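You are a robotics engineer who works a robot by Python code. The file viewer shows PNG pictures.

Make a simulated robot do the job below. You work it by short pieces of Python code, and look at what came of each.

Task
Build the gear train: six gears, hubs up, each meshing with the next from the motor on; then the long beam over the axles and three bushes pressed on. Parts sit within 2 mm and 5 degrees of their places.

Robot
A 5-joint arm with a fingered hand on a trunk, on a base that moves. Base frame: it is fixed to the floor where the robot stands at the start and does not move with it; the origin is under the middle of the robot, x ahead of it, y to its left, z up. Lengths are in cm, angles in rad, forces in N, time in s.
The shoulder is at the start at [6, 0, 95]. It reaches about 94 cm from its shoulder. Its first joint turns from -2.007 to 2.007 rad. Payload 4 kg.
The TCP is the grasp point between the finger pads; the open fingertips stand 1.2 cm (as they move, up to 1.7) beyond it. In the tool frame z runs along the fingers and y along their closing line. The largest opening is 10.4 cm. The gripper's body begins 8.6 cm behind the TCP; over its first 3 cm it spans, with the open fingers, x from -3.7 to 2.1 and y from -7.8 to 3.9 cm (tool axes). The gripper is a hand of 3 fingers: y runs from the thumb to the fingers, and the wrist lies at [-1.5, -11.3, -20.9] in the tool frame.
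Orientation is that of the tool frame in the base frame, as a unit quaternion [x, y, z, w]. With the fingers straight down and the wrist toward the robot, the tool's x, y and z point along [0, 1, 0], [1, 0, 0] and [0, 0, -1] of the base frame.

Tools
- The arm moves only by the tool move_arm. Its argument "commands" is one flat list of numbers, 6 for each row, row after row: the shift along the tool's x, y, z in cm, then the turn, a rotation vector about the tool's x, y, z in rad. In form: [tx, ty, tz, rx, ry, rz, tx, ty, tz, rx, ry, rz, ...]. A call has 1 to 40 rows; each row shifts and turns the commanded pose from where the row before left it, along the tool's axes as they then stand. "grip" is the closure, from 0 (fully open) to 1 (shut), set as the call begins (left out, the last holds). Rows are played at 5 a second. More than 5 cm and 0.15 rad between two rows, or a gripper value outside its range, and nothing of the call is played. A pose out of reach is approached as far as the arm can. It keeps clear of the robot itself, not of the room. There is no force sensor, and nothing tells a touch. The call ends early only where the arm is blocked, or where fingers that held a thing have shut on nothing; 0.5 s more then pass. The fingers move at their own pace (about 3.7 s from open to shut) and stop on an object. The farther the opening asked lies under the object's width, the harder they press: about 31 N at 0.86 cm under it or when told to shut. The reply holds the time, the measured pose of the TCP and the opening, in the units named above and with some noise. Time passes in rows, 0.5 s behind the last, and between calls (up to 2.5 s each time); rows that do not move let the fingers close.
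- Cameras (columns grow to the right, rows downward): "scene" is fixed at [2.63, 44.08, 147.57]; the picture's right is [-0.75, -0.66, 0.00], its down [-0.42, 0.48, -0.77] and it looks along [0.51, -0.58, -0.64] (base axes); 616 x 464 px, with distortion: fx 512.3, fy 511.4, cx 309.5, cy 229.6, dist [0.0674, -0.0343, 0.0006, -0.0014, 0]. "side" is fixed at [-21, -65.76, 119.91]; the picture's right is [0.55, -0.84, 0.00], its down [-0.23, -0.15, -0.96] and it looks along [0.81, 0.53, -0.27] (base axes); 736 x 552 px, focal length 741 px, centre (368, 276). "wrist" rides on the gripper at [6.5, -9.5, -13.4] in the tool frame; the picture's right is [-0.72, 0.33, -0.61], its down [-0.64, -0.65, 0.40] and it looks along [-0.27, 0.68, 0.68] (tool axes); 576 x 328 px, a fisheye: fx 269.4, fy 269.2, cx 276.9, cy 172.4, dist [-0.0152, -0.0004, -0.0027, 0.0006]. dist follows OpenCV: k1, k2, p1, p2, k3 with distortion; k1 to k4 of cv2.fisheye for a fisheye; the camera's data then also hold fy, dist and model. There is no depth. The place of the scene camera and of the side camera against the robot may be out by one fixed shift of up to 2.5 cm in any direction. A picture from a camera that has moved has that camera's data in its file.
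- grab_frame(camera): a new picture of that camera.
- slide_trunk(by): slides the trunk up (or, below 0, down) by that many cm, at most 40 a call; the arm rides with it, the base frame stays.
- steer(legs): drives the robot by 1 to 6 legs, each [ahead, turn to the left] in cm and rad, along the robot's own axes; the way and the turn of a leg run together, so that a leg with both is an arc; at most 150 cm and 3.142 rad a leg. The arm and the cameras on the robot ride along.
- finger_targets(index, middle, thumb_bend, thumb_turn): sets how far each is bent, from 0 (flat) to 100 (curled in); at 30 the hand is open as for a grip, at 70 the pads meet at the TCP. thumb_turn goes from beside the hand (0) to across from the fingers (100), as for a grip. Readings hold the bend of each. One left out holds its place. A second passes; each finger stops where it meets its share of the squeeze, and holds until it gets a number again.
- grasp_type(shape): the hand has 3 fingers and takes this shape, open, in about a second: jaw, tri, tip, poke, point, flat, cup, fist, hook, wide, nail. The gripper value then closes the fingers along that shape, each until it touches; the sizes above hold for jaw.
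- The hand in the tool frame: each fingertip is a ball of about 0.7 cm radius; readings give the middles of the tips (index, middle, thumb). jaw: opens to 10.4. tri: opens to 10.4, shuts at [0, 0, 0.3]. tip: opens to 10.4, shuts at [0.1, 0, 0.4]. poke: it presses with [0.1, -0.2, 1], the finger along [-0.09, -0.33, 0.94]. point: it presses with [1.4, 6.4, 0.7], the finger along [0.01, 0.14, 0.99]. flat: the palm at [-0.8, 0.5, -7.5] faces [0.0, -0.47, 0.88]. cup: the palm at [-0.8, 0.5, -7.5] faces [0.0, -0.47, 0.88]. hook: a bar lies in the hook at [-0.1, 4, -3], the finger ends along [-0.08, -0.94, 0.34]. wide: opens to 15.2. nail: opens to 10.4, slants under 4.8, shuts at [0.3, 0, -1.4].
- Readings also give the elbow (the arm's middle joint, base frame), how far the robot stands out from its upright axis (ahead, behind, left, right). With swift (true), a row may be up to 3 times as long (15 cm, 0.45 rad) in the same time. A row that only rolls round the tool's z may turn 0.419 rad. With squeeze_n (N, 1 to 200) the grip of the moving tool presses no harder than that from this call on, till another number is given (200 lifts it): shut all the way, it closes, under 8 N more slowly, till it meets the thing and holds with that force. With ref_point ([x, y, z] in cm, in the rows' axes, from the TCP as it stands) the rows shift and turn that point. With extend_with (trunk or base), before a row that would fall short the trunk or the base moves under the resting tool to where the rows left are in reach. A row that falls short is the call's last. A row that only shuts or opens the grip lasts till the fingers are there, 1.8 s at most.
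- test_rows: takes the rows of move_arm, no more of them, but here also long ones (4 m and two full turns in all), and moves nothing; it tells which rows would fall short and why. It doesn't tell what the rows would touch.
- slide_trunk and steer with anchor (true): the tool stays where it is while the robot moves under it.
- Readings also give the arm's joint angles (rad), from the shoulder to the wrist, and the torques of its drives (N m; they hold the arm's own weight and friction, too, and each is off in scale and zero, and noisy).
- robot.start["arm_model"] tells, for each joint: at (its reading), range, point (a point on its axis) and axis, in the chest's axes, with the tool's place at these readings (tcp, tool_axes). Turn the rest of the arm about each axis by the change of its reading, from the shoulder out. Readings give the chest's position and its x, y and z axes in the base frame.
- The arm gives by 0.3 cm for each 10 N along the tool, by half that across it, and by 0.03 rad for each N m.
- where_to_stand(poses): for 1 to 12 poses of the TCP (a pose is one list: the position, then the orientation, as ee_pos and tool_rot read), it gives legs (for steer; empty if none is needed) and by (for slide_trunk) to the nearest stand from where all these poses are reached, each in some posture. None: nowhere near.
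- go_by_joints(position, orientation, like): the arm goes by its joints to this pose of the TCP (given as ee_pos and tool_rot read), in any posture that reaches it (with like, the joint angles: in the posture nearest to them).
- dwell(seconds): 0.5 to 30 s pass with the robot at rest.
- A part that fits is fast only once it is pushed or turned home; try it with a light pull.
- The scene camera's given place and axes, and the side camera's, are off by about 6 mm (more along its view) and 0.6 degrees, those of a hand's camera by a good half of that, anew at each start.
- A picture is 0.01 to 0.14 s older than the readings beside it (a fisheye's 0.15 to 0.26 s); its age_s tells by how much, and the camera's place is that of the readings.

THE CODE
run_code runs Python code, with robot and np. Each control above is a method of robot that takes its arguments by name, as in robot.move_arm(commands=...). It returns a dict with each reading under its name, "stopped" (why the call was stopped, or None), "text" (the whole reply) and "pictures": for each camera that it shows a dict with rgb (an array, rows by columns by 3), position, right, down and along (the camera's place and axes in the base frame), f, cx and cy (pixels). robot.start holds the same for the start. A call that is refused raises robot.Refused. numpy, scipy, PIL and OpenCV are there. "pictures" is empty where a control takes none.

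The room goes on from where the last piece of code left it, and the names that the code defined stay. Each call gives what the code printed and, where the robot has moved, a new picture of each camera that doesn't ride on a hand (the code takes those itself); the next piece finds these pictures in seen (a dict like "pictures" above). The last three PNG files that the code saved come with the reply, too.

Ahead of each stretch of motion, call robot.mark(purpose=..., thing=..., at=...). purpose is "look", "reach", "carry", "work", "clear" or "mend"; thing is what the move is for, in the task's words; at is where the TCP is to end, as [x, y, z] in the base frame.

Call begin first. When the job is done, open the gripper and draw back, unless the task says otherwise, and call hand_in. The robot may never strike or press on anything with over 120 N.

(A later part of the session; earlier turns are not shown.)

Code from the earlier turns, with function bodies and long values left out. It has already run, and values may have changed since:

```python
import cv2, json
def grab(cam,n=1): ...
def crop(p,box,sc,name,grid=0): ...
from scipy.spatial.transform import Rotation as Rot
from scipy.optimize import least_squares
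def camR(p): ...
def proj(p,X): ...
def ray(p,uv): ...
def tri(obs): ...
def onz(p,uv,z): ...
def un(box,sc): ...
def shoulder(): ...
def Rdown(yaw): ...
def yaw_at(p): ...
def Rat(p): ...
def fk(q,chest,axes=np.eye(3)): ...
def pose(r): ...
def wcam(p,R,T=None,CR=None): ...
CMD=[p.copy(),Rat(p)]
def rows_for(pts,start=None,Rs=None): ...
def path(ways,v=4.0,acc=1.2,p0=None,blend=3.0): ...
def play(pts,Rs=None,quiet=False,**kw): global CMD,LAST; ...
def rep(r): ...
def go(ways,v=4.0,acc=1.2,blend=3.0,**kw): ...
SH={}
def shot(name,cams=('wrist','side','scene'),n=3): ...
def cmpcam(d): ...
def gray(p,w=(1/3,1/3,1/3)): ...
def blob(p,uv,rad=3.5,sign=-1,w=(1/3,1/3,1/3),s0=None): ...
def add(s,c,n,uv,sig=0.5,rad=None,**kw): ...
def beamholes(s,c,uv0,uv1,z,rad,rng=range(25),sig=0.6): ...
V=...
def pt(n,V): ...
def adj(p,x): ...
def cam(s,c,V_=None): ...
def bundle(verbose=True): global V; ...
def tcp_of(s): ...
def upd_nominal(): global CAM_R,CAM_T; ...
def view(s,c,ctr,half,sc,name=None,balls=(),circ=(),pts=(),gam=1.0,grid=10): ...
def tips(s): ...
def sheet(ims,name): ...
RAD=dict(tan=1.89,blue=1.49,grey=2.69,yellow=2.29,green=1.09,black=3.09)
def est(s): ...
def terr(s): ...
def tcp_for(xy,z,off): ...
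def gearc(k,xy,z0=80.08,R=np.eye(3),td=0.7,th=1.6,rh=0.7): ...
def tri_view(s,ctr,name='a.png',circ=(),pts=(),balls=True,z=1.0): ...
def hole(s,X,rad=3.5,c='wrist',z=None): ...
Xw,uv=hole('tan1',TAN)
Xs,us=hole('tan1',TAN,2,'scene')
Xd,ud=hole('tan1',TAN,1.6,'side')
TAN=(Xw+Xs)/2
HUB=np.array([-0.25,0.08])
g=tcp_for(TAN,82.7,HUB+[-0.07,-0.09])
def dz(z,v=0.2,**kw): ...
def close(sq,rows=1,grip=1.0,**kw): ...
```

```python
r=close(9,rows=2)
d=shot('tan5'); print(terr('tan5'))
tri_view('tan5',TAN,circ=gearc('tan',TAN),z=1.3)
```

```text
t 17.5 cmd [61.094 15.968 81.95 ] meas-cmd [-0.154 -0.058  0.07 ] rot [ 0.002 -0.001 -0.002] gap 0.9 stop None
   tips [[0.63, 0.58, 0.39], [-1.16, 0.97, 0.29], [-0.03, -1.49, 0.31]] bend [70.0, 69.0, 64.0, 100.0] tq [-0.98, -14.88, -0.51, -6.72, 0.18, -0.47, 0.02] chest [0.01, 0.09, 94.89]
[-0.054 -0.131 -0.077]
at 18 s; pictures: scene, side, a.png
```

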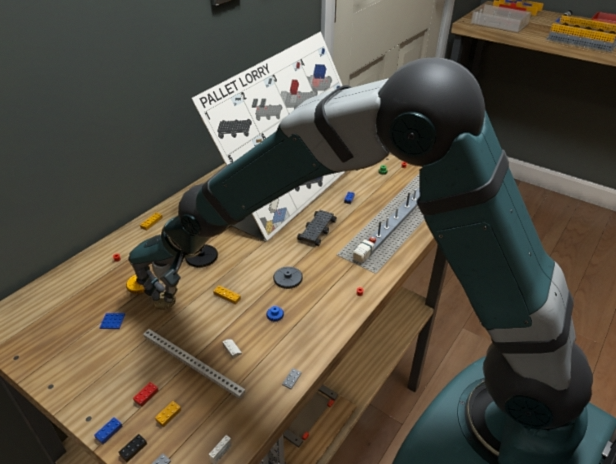

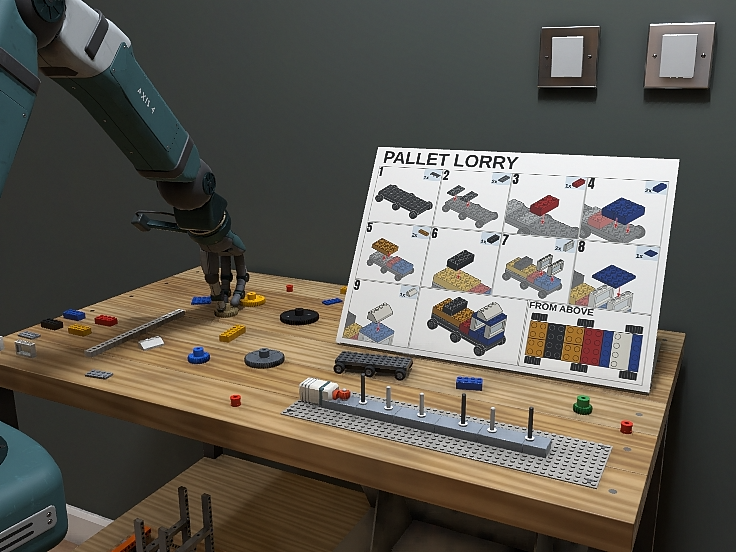

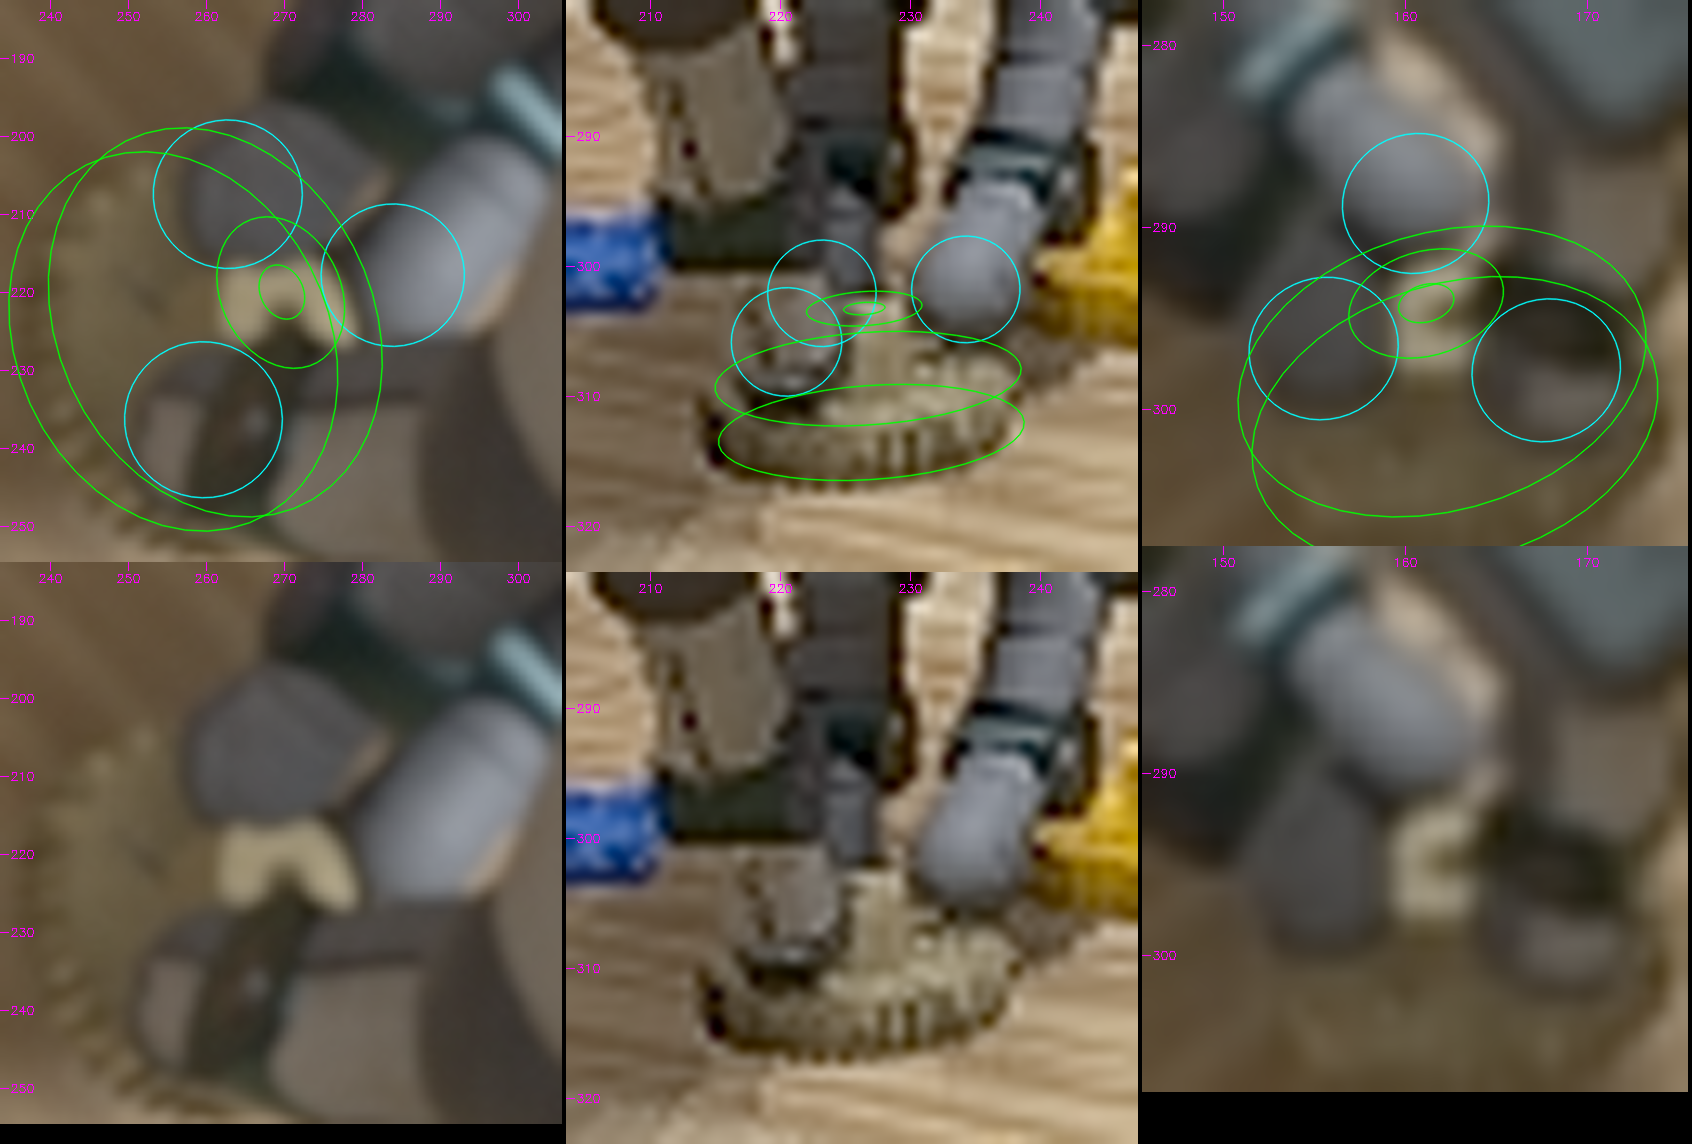

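```python
A=pt('a1t',V); print(A)
g=tcp_for(A,87.5,np.array([-0.47,-0.2])+[-0.05,-0.05])
robot.mark(purpose='carry',thing='tan gear',at=[g[0],g[1],83.4])
r=go([CMD[0]+[0,0,1.5]],v=0.7,acc=0.4)
d=shot('tan6')
tri_view('tan6',TAN+[0,0,1],'b.png',circ=gearc('tan',TAN,81.6))
if r['finger_gap']>0.6 and not r['stopped']:
    r=go([CMD[0]+[0,0,4],[49,-1,90],g+[0,0,2],g],v=3.6,acc=0.9)
    d=shot('tan7'); print(terr('tan7'))
    tri_view('tan7',A+[0,0,1],circ=gearc('tan',A,85.6)+[(A,0.24)])
```

```text
[ 42.985 -22.342  84.809]
t 18.6 cmd [61.094 15.968 83.45 ] meas-cmd [-0.084  0.092 -0.03 ] rot [ 0.003 -0.002  0.001] gap 0.83 stop None
   tips [[0.63, 0.58, 0.39], [-1.16, 0.97, 0.29], [-0.13, -1.53, 0.33]] bend [70.0, 68.0, 65.0, 100.0] tq [-1.09, -15.1, -0.5, -7.37, 0.16, -0.51, 0.02] chest [0.02, 0.09, 94.89]
t 22.5 cmd [ 43.475 -22.037  87.5  ] meas-cmd [ 0.005 -0.013  0.06 ] rot [ 0.001  0.003 -0.001] gap 0.59 stop None
   tips [[0.57, 0.58, 0.41], [-1.1, 0.82, 0.33], [-0.06, -1.38, 0.23]] bend [70.0, 70.0, 65.0, 100.0] tq [-0.74, -8.08, -0.61, -7.43, 0.18, -0.69, 0.0] chest [0.02, 0.08, 94.89]
[ 0.01  -0.035 -0.042]
at 22 s; pictures: scene, side, b.png, a.png
```

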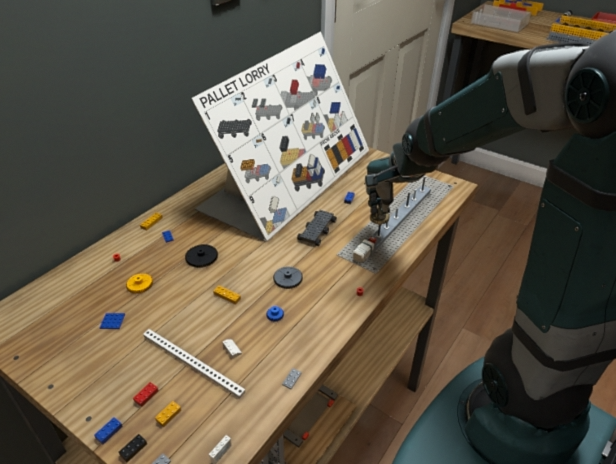

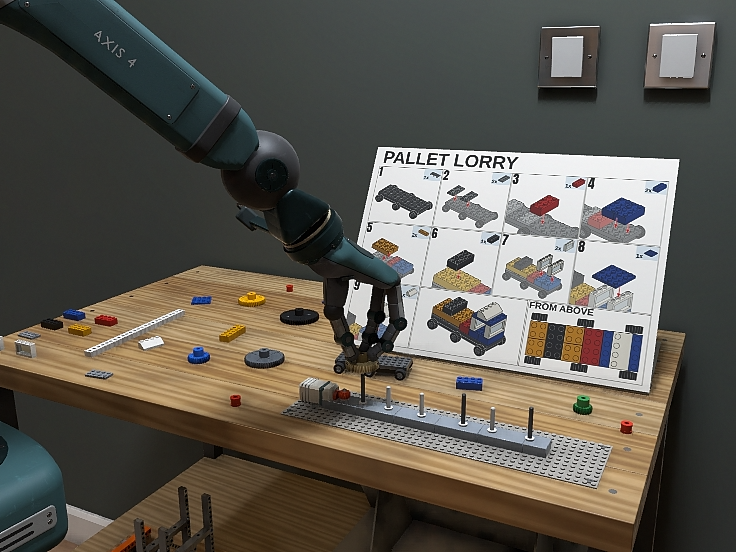

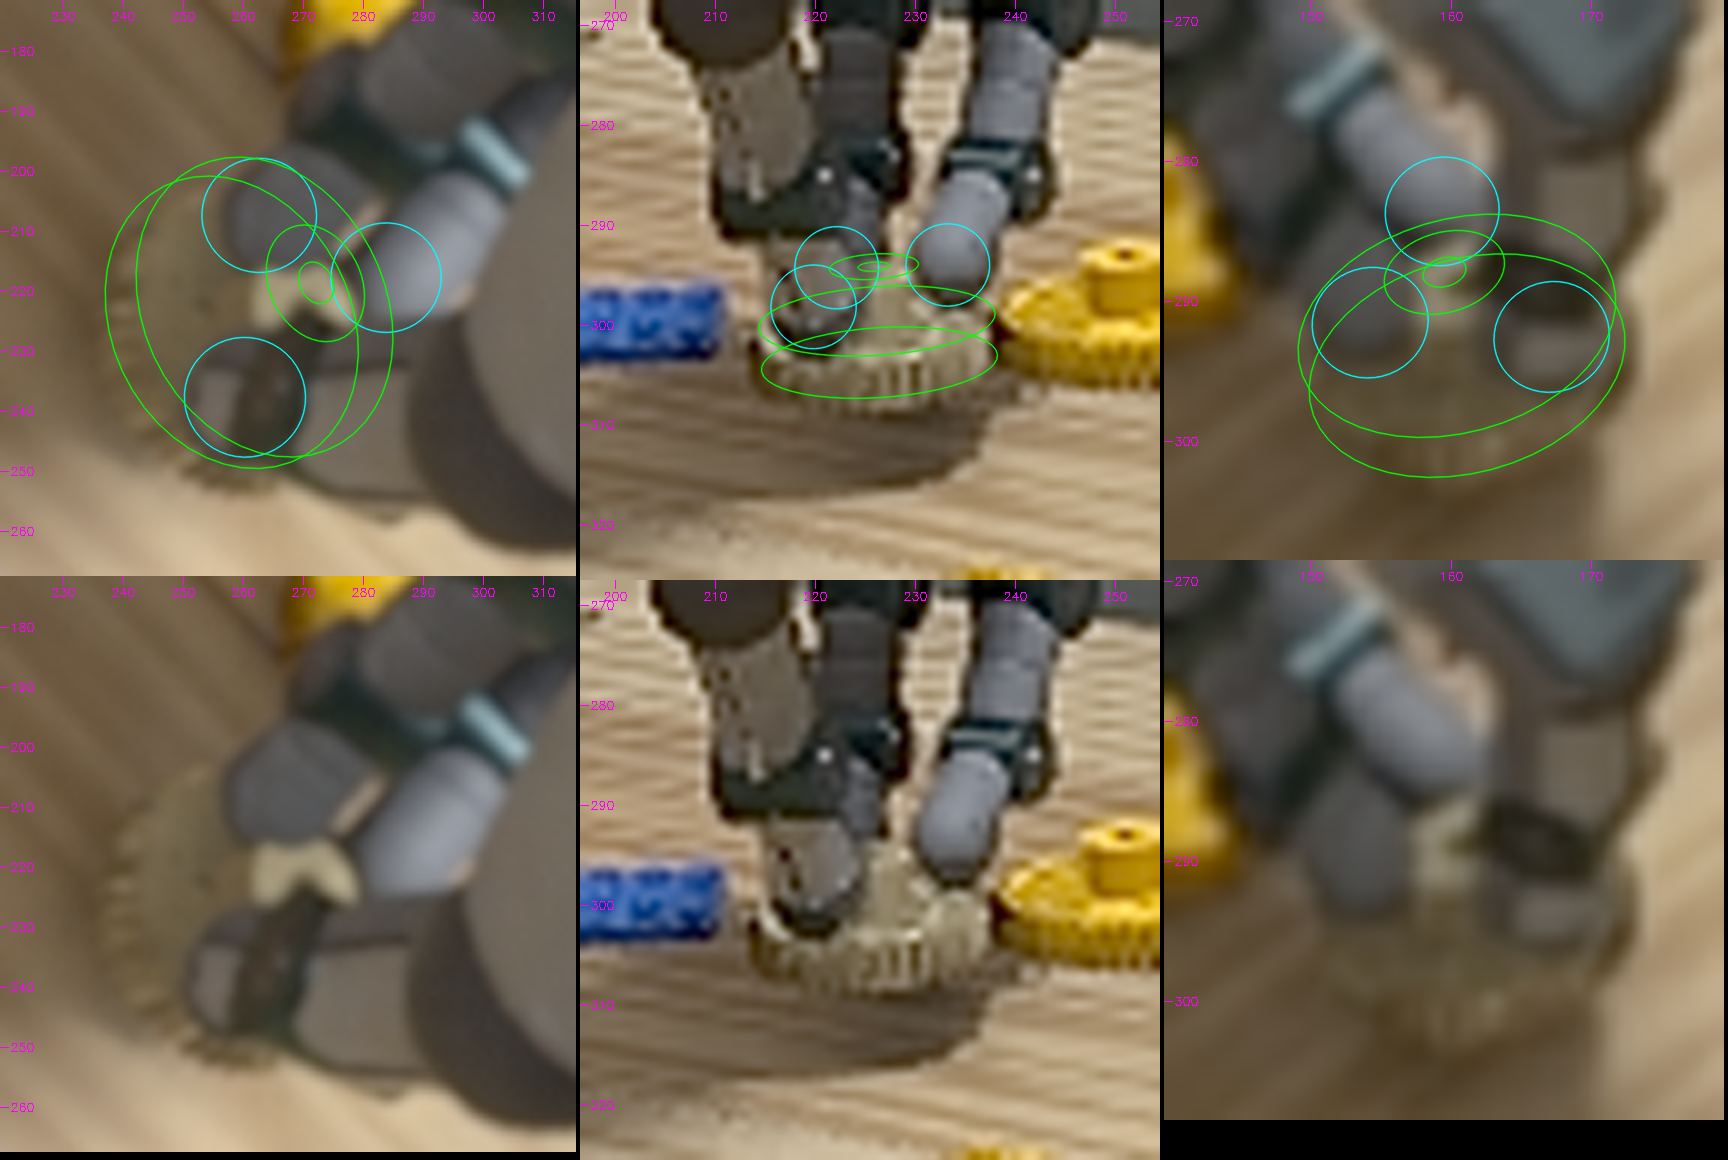

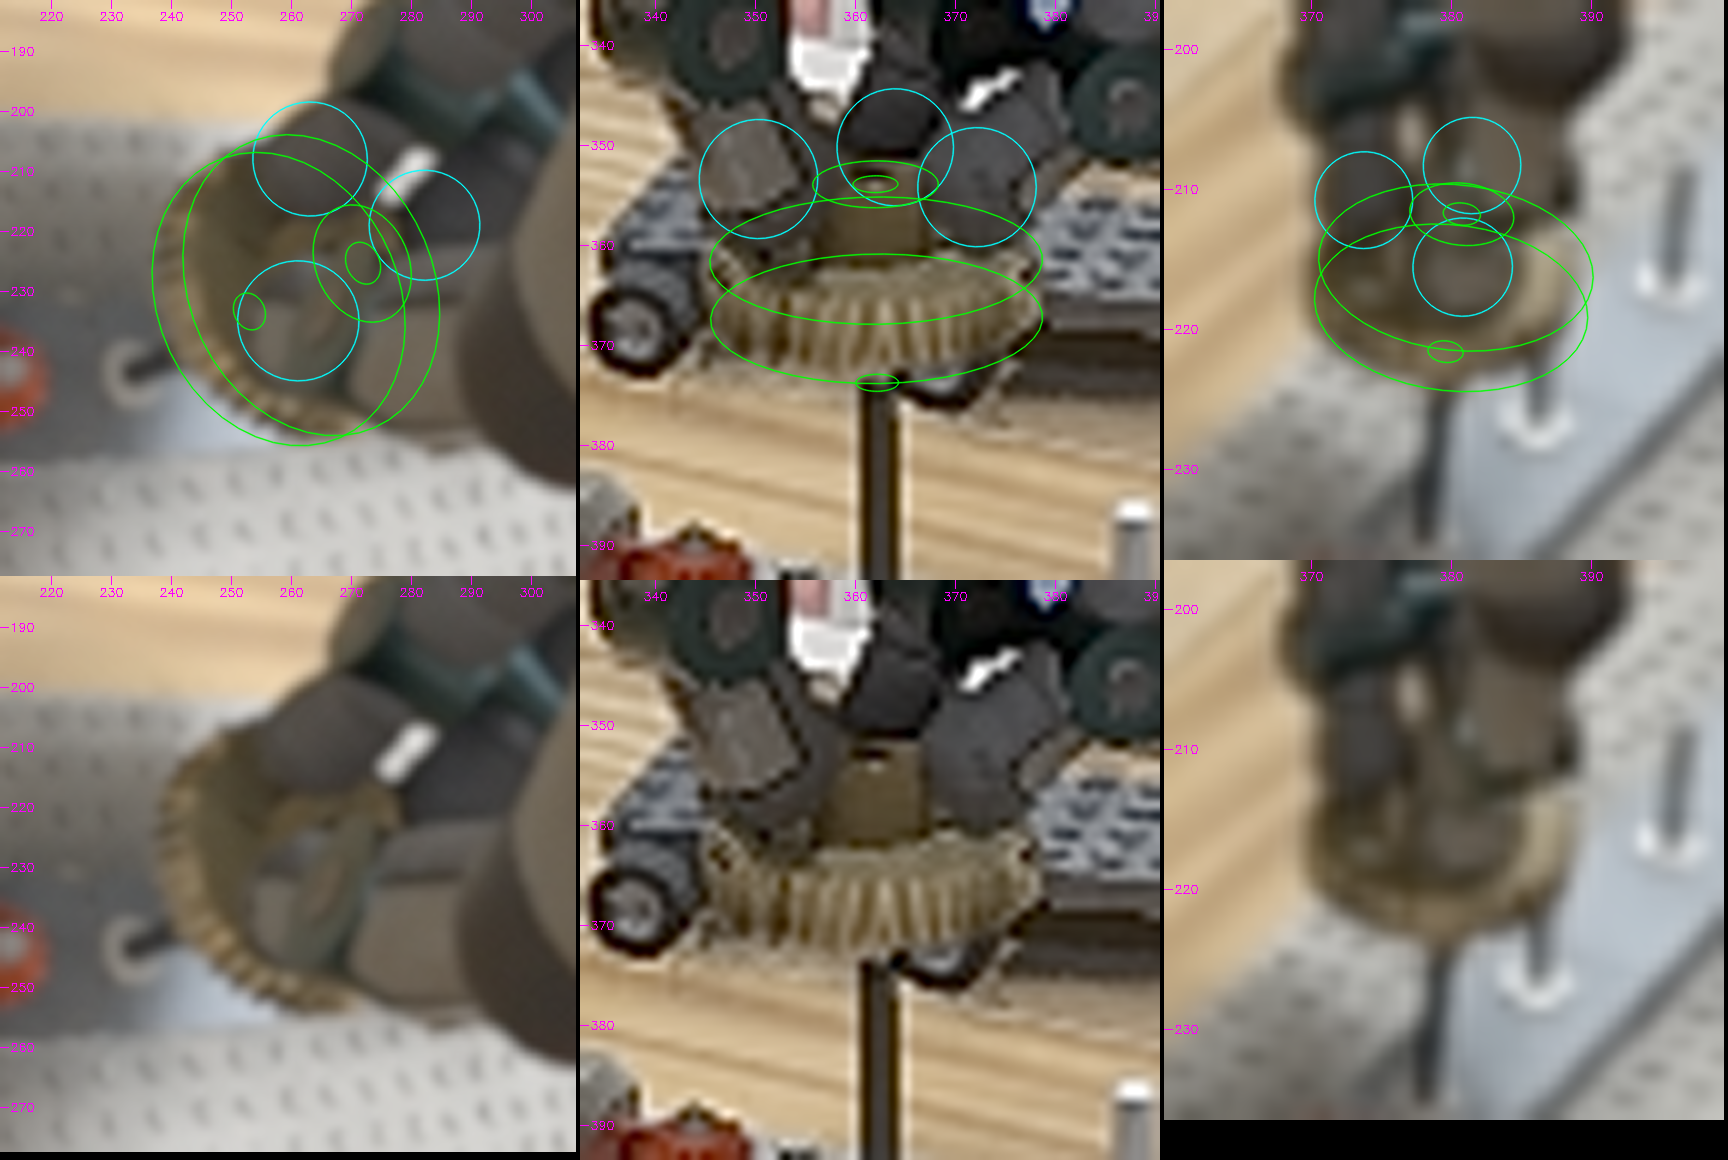

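```python
d=shot('tan7',n=8)
C=A+[0,0,1.3]
sheet([view('tan7','side',C,(24,20),20,gam=0.55),view('tan7','wrist',C,(40,40),10,gam=0.55)],'a.png')
sheet([view('tan7','scene',C,(18,18),20,gam=0.55),view('tan1','side',TAN-[0,0,1],(18,14),25,gam=0.8)],'b.png')
crop(d['wrist'],(100,100,440,328),4,'c.png',20)
```

```text
at 22 s; pictures: a.png, b.png, c.png
```

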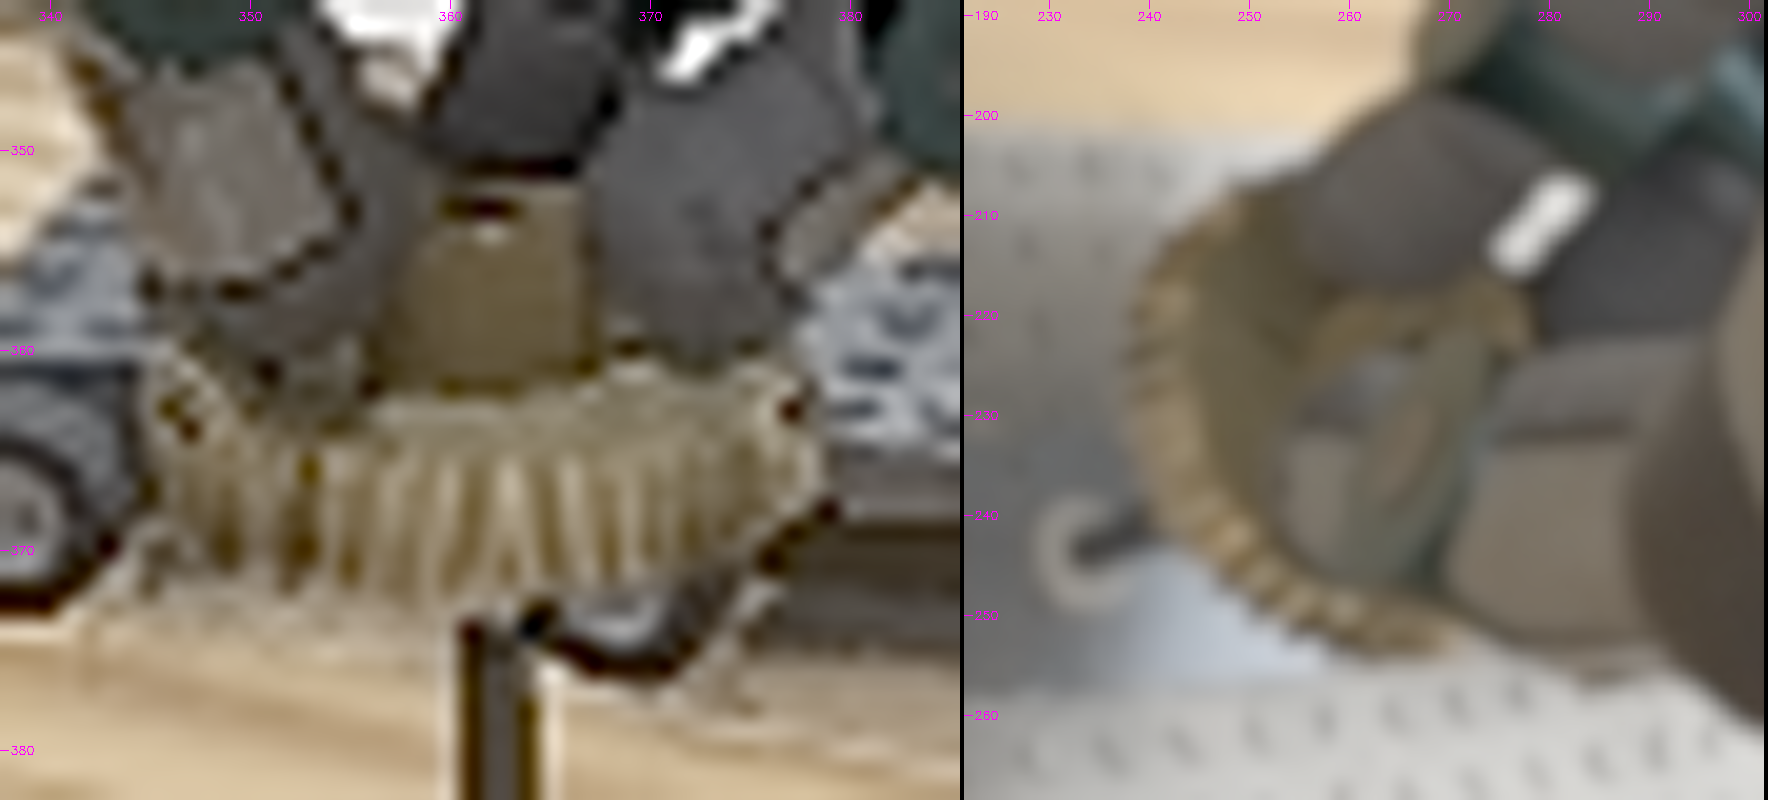

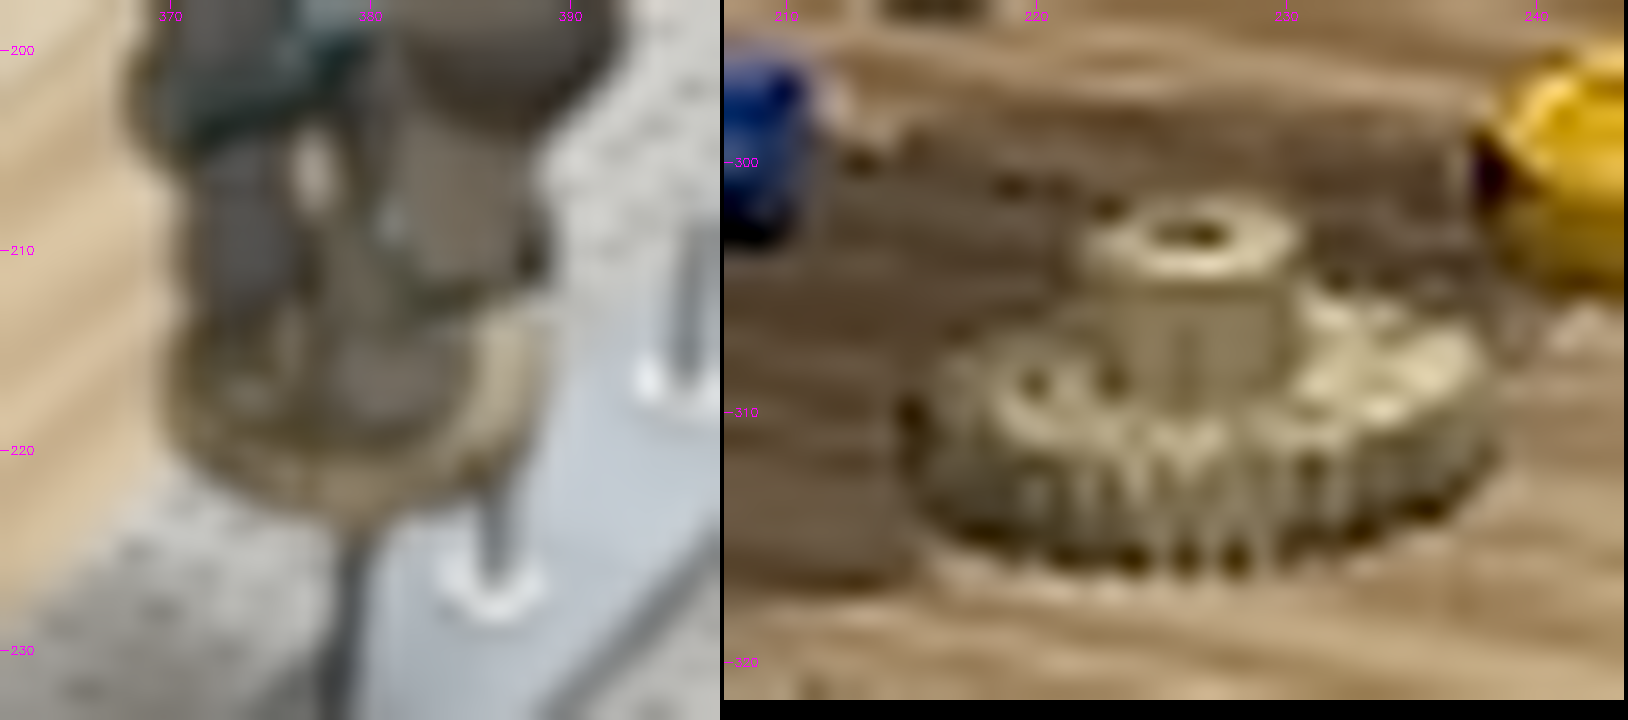

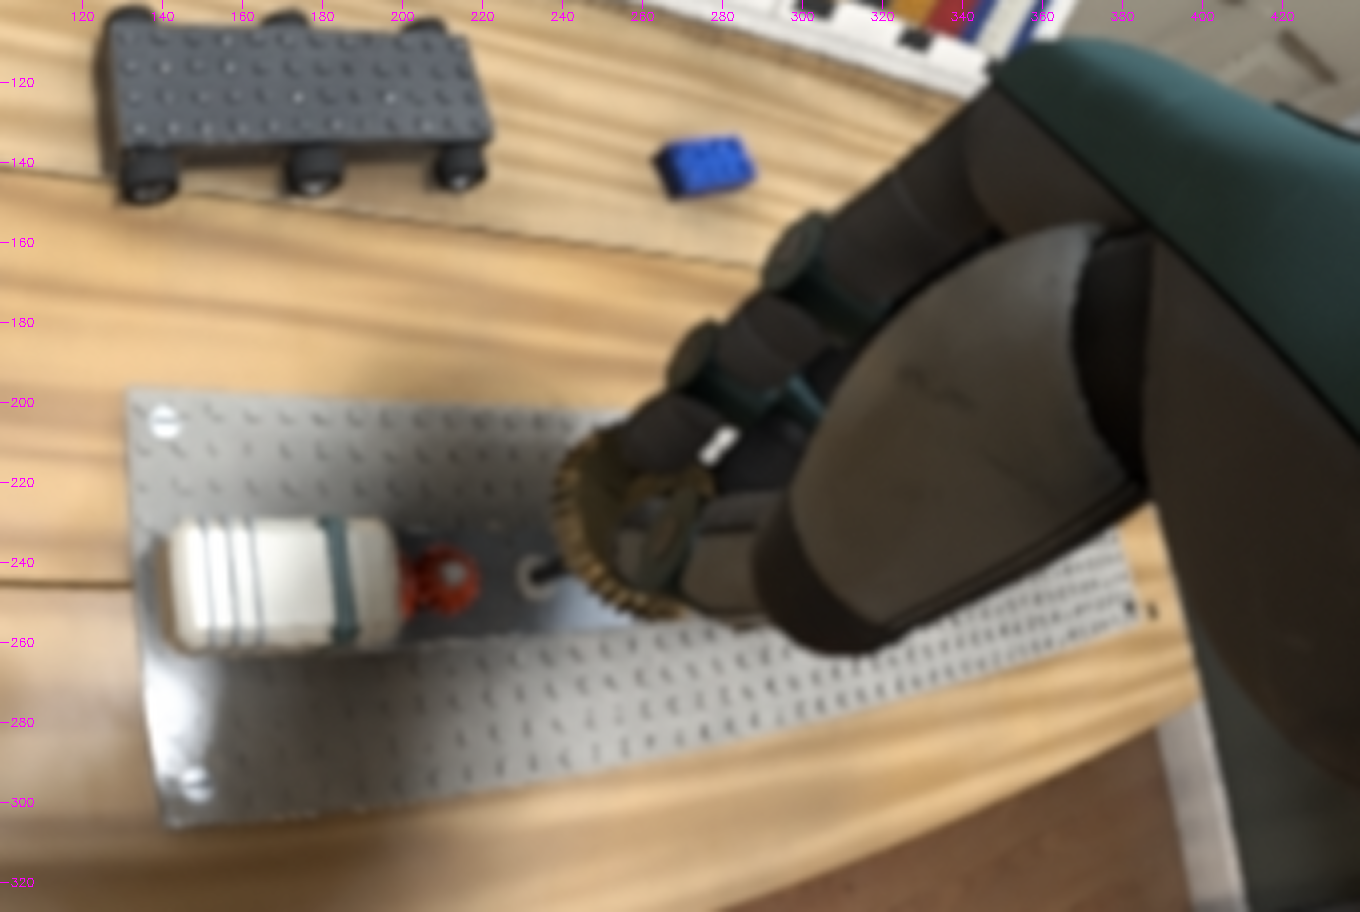

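```python
from scipy.ndimage import map_coordinates, gaussian_filter1d, gaussian_filter
from scipy.spatial import ConvexHull
from scipy.special import erf
def samp(img,uv): return np.stack([map_coordinates(img[...,k],[uv[...,1],uv[...,0]],order=3,mode='nearest') for k in range(3)],-1)
BL=dict(wrist=1.1,side=0.45,scene=0.7)
def axle_off(q,c,n,z0,z1):
    """lateral pixel offset of the seen axle from the predicted one; returns (offset, normal)"""
    X=pt(n+'b',V); zs=np.linspace(z0,z1,14); P=np.array([[X[0],X[1],z] for z in zs]); U=proj(q,P)
    t=U[-1]-U[0]; t/=np.linalg.norm(t); nrm=np.array([-t[1],t[0]])
    w=0.24*q['f']/np.linalg.norm(P.mean(0)-q['position']); ts=np.linspace(-w-3,w+3,41)
    prof=samp(q['rgb'],U[:,None]+ts[None,:,None]*nrm).mean(0)
    def f(a):
        l=.5*(1+erf((ts-a[0]+a[1])/BL[c]/1.414)); r=.5*(1+erf((ts-a[0]-a[1])/BL[c]/1.414))
        B=np.stack([1-l,l-r,r],1); return (B@np.linalg.lstsq(B,prof,rcond=None)[0]-prof).ravel()
    s=min((least_squares(lambda a:np.r_[f(a),(a[1]-w)*30],[o,w]) for o in(-1,0,1)),key=lambda s:s.cost)
    return s.x[0],nrm,s.x[1]/w
AOFF={}
for c in('side','scene'):
    for i in range(1,7):
        o,nm,wr=axle_off(cam('w0',c),c,f'a{i}',82.3,pt(f'a{i}t',V)[2]-0.4); AOFF[c,i]=o*nm; print(c,i,round(o,2),nm,round(wr,2))
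print(axle_off(cam('tan7','wrist'),'wrist','a1',81.7,82.4),proj(cam('tan7','wrist'),[pt('a1b',V),pt('pin',V)]))
def hand_balls(s):
    p,R=est(s); T=np.array(SH[s]['r']['fingertips']); out=[]
    for i,t in enumerate(T):
        if i<2: ch=[(t,.66),(t+[0,1.45,-0.85],.8),(t+[0,3.2,-3.3],.9),(np.array([t[0],3.2,-7.5]),1.0)]
        else: ch=[(t,.78),(t+[0,-.7,-1.7],1.0),(t+[0,-1.9,-4.8],1.2),(np.array([0,-3.5,-9]),1.8)]
        for (a,ra),(b,rb) in zip(ch,ch[1:]):
            for u in np.linspace(0,1,7): out.append((p+R@(a+(b-a)*u),ra+(rb-ra)*u))
    return out
def occl(q,X,balls,m=0.12,anyd=False):
    d=X-q['position']; L=np.linalg.norm(d,axis=1); d=d/L[:,None]; o=np.zeros(len(X),bool)
    for c,r in balls:
        v=c-q['position']; t=d@v; o|=(np.sqrt(np.maximum(v@v-t*t,0))<r+m)&((t<L+0.3)|anyd)
    return o
def tiltR(x): return Rot.from_rotvec([x[3],x[4],0]).as_matrix()
def sil_local(q,x,r,h,n=90):
    a=np.linspace(0,2*np.pi,n,endpoint=False); L=np.vstack([np.c_[r*np.cos(a),r*np.sin(a),np.full(n,z)] for z in(0,h)])
    U=proj(q,x[:3]+L@tiltR(x).T); v=ConvexHull(U).vertices; Ls=[];Ns=[]
    for i,j in zip(v,np.roll(v,-1)):
        e=U[j]-U[i]; l=np.linalg.norm(e); k=max(1,int(round(l/1.0)))
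        for u in (np.arange(k)+.5)/k: Ls.append(L[i]+(L[j]-L[i])*u); Ns.append([e[1]/l,-e[0]/l,l/k])
    return np.array(Ls),np.array(Ns)
def find_edges(img,U,N,rng):
    ts=np.arange(-rng-1,rng+1.01,0.2); T=np.c_[-N[:,1],N[:,0]]
    pr=np.mean([samp(img,(U+k*T)[:,None]+ts[None,:,None]*N[:,None,:2]) for k in(-0.8,0,0.8)],0)
    lum=pr.mean(-1,keepdims=True); pr=np.concatenate([lum,2.0*(pr-lum)],-1)
    g=np.linalg.norm(gaussian_filter1d(pr,2.0,axis=1,order=1),axis=-1)*5
    gw=g*np.exp(-0.5*(ts/rng/1.2)**2); pk=(g>=np.roll(g,1,1))&(g>=np.roll(g,-1,1))&(np.abs(ts)<=rng)
    i=np.clip(np.argmax(gw*pk,1),1,len(ts)-2); k=np.arange(len(U)); a,b,c=g[k,i-1],g[k,i],g[k,i+1]
    t=ts[i]+0.2*np.clip(0.5*(a-c)/np.minimum(a-2*b+c,-1e-9),-1,1)
    return t,b*pk[k,i]
def shifted(q,o):
    q=dict(q); q['cx']=q['cx']+o[0]; q['cy']=q['cy']+o[1]; return q
def fit_cyl(s,x0,r,h,cams,balls=(),zsig=0.3,tsig=0.03,name=None,rsig=0.03,extra=None,it=4,rng0=2.5):
    x=np.r_[x0,np.zeros(5-len(x0)),np.zeros(len(cams))]; xp=x.copy()
    for k in range(it):
        D=[]
        for c,q in cams.items():
            L,N=sil_local(q,x,r,h); X=x[:3]+L@tiltR(x).T; U=proj(q,X)
            t,gm=find_edges(q['rgb'],U,N,[rng0,2,1.5,1.3,1.3,1.3][k]*(1.4 if c=='wrist' else 1))
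            ok=(gm>5)&~occl(q,X,balls); w=np.sqrt(np.minimum(gm/15,1)*N[:,2])
            D.append((q,L[ok],N[ok,:2],(U+t[:,None]*N[:,:2])[ok],w[ok]))
        def f(x):
            out=[]
            for j,(q,L,N,E,w) in enumerate(D):
                L2=L*[1+x[5+j]/r,1+x[5+j]/r,1]
                e=((proj(q,x[:3]+L2@tiltR(x).T)-E)*N).sum(1) if len(L) else np.zeros(0)
                out.append(w*np.sign(e)*np.sqrt(np.log1p((e/0.5)**2))*0.7)
            if extra: out.append(extra(x))
            return np.concatenate(out+[(x[2:3]-xp[2])/zsig,(x[3:5]-xp[3:5])/tsig,x[5:]/rsig,(x[:2]-xp[:2])/1.0])
        sol=least_squares(f,x,x_scale=0.05); x=sol.x
    sd=np.sqrt(np.diag(np.linalg.pinv(sol.jac.T@sol.jac)))
    if name:
        ims=[]
        for j,(q,L,N,E,w) in enumerate(D):
            Lf,_=sil_local(q,x,r+x[5+j],h); U=proj(q,x[:3]+Lf@tiltR(x).T); c0=U.mean(0); hw=int(np.ptp(U,axis=0).max()/2*1.25+5); sc=560/(2*hw)
            b=(int(c0[0]-hw),int(c0[1]-hw)); im=crop(255*(q['rgb']/255)**0.6,(b[0],b[1],b[0]+2*hw,b[1]+2*hw),sc,None,10)
            tp=lambda u:(((u-b+0.5)*sc-0.5)*16).round().astype(np.int32)
            cv2.polylines(im,[tp(U)],True,(0,255,0),1,cv2.LINE_AA,4)
            for e in E: cv2.circle(im,tuple(int(v) for v in tp(e)),24,(255,0,0),-1,cv2.LINE_AA,4)
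            if r>0.8:
                a=np.linspace(0,6.283,40)
                for rr in(.25,.7): cv2.polylines(im,[tp(proj(q,x[:3]+np.c_[rr*np.cos(a),rr*np.sin(a),a*0+GH]@tiltR(x).T))],True,(0,255,255),1,cv2.LINE_AA,4)
            ims.append(im)
        sheet(ims,name)
    return x,sd
GH=1.65
for k,s in(('blue','w2'),('grey','w2'),('tan','w2'),('yellow','w3'),('black','w2'),('green','w1')):
    for h in(0.6,0.7,0.8):
        x,sd=fit_cyl(s,np.r_[V[k],80.08],RAD[k]-0.06,h,dict(wrist=cam(s,'wrist'),side=cam('w0','side'),scene=cam('w0','scene')),name='b.png' if k=='grey' and h==0.7 else None,balls=[(pt(k,V)-[0,0,.3],.8)])
        print(k,h,x-np.r_[V[k],0,0,0,0,0,0])
cams=dict(wrist=cam('tan7','wrist'),side=shifted(cam('tan7','side'),AOFF['side',1]),scene=shifted(cam('tan7','scene'),AOFF['scene',1]))
x,sd=fit_cyl('tan7',np.r_[A[:2],85.63],RAD['tan']-.06,0.7,cams,hand_balls('tan7'),name='a.png'); print(x-np.r_[A,0,0,0,0,0],sd)
```

```text
side 1 0.15 [ 1.    -0.008] 0.93
side 2 -0.09 [1.    0.002] 0.98
side 3 0.13 [1.    0.015] 0.96
side 4 0.11 [0.999 0.032] 0.96
side 5 0.1 [0.999 0.044] 1.01
side 6 0.07 [0.998 0.059] 0.96
scene 1 0.1 [0.993 0.117] 0.67
scene 2 0.03 [0.992 0.128] 0.71
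scene 3 -0.06 [0.99  0.141] 0.73
scene 4 0.03 [0.988 0.156] 0.71
scene 5 -0.03 [0.986 0.165] 0.71
scene 6 -0.01 [0.984 0.176] 0.64
(np.float64(2.457904161116391), array([0.379, 0.926]), np.float64(0.6954648872023376)) [[231.667 242.259]
 [211.325 241.099]]
blue 0.6 [ 0.013 -0.002 80.096  0.015 -0.001 -0.074  0.009 -0.041]
blue 0.7 [-0.005 -0.015 80.057 -0.002  0.015 -0.078 -0.003 -0.051]
blue 0.8 [-0.027 -0.027 80.029 -0.015  0.029 -0.084 -0.014 -0.058]
grey 0.6 [-0.013 -0.002 80.087  0.018  0.021 -0.027  0.022 -0.003]
grey 0.7 [-0.016 -0.002 80.029  0.015  0.04  -0.036  0.01  -0.016]
grey 0.8 [-0.022 -0.001 79.972  0.014  0.06  -0.045  0.004 -0.025]
tan 0.6 [ 0.02   0.008 80.064  0.003  0.001 -0.033  0.011 -0.024]
tan 0.7 [ 0.01   0.001 80.021 -0.012  0.019 -0.046  0.    -0.04 ]
tan 0.8 [ 0.004 -0.007 79.978 -0.028  0.035 -0.058 -0.01  -0.053]
yellow 0.6 [ 0.042 -0.02  80.096  0.02  -0.011 -0.046  0.012 -0.05 ]
yellow 0.7 [ 0.034 -0.015 80.044  0.012  0.011 -0.058 -0.001 -0.06 ]
yellow 0.8 [ 0.011 -0.013 79.996  0.004  0.032 -0.065 -0.006 -0.072]
black 0.6 [ 0.012 -0.001 80.094  0.007  0.021 -0.064  0.018 -0.022]
black 0.7 [ 0.008 -0.    80.041  0.002  0.039 -0.072  0.01  -0.032]
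black 0.8 [ 0.002  0.    79.987 -0.002  0.057 -0.08   0.004 -0.04 ]
green 0.6 [ 0.01  -0.021 80.098  0.012 -0.006 -0.042  0.009 -0.005]
green 0.7 [ 0.008 -0.022 80.091  0.012 -0.003 -0.046  0.003 -0.007]
green 0.8 [ 0.009 -0.022 80.095  0.012 -0.006 -0.047  0.003 -0.007]
[ 0.064  0.088  0.896  0.005  0.    -0.048  0.025  0.001] [0.016 0.026 0.026 0.016 0.019 0.015 0.02  0.024]
at 22 s; pictures: b.png, a.png
```

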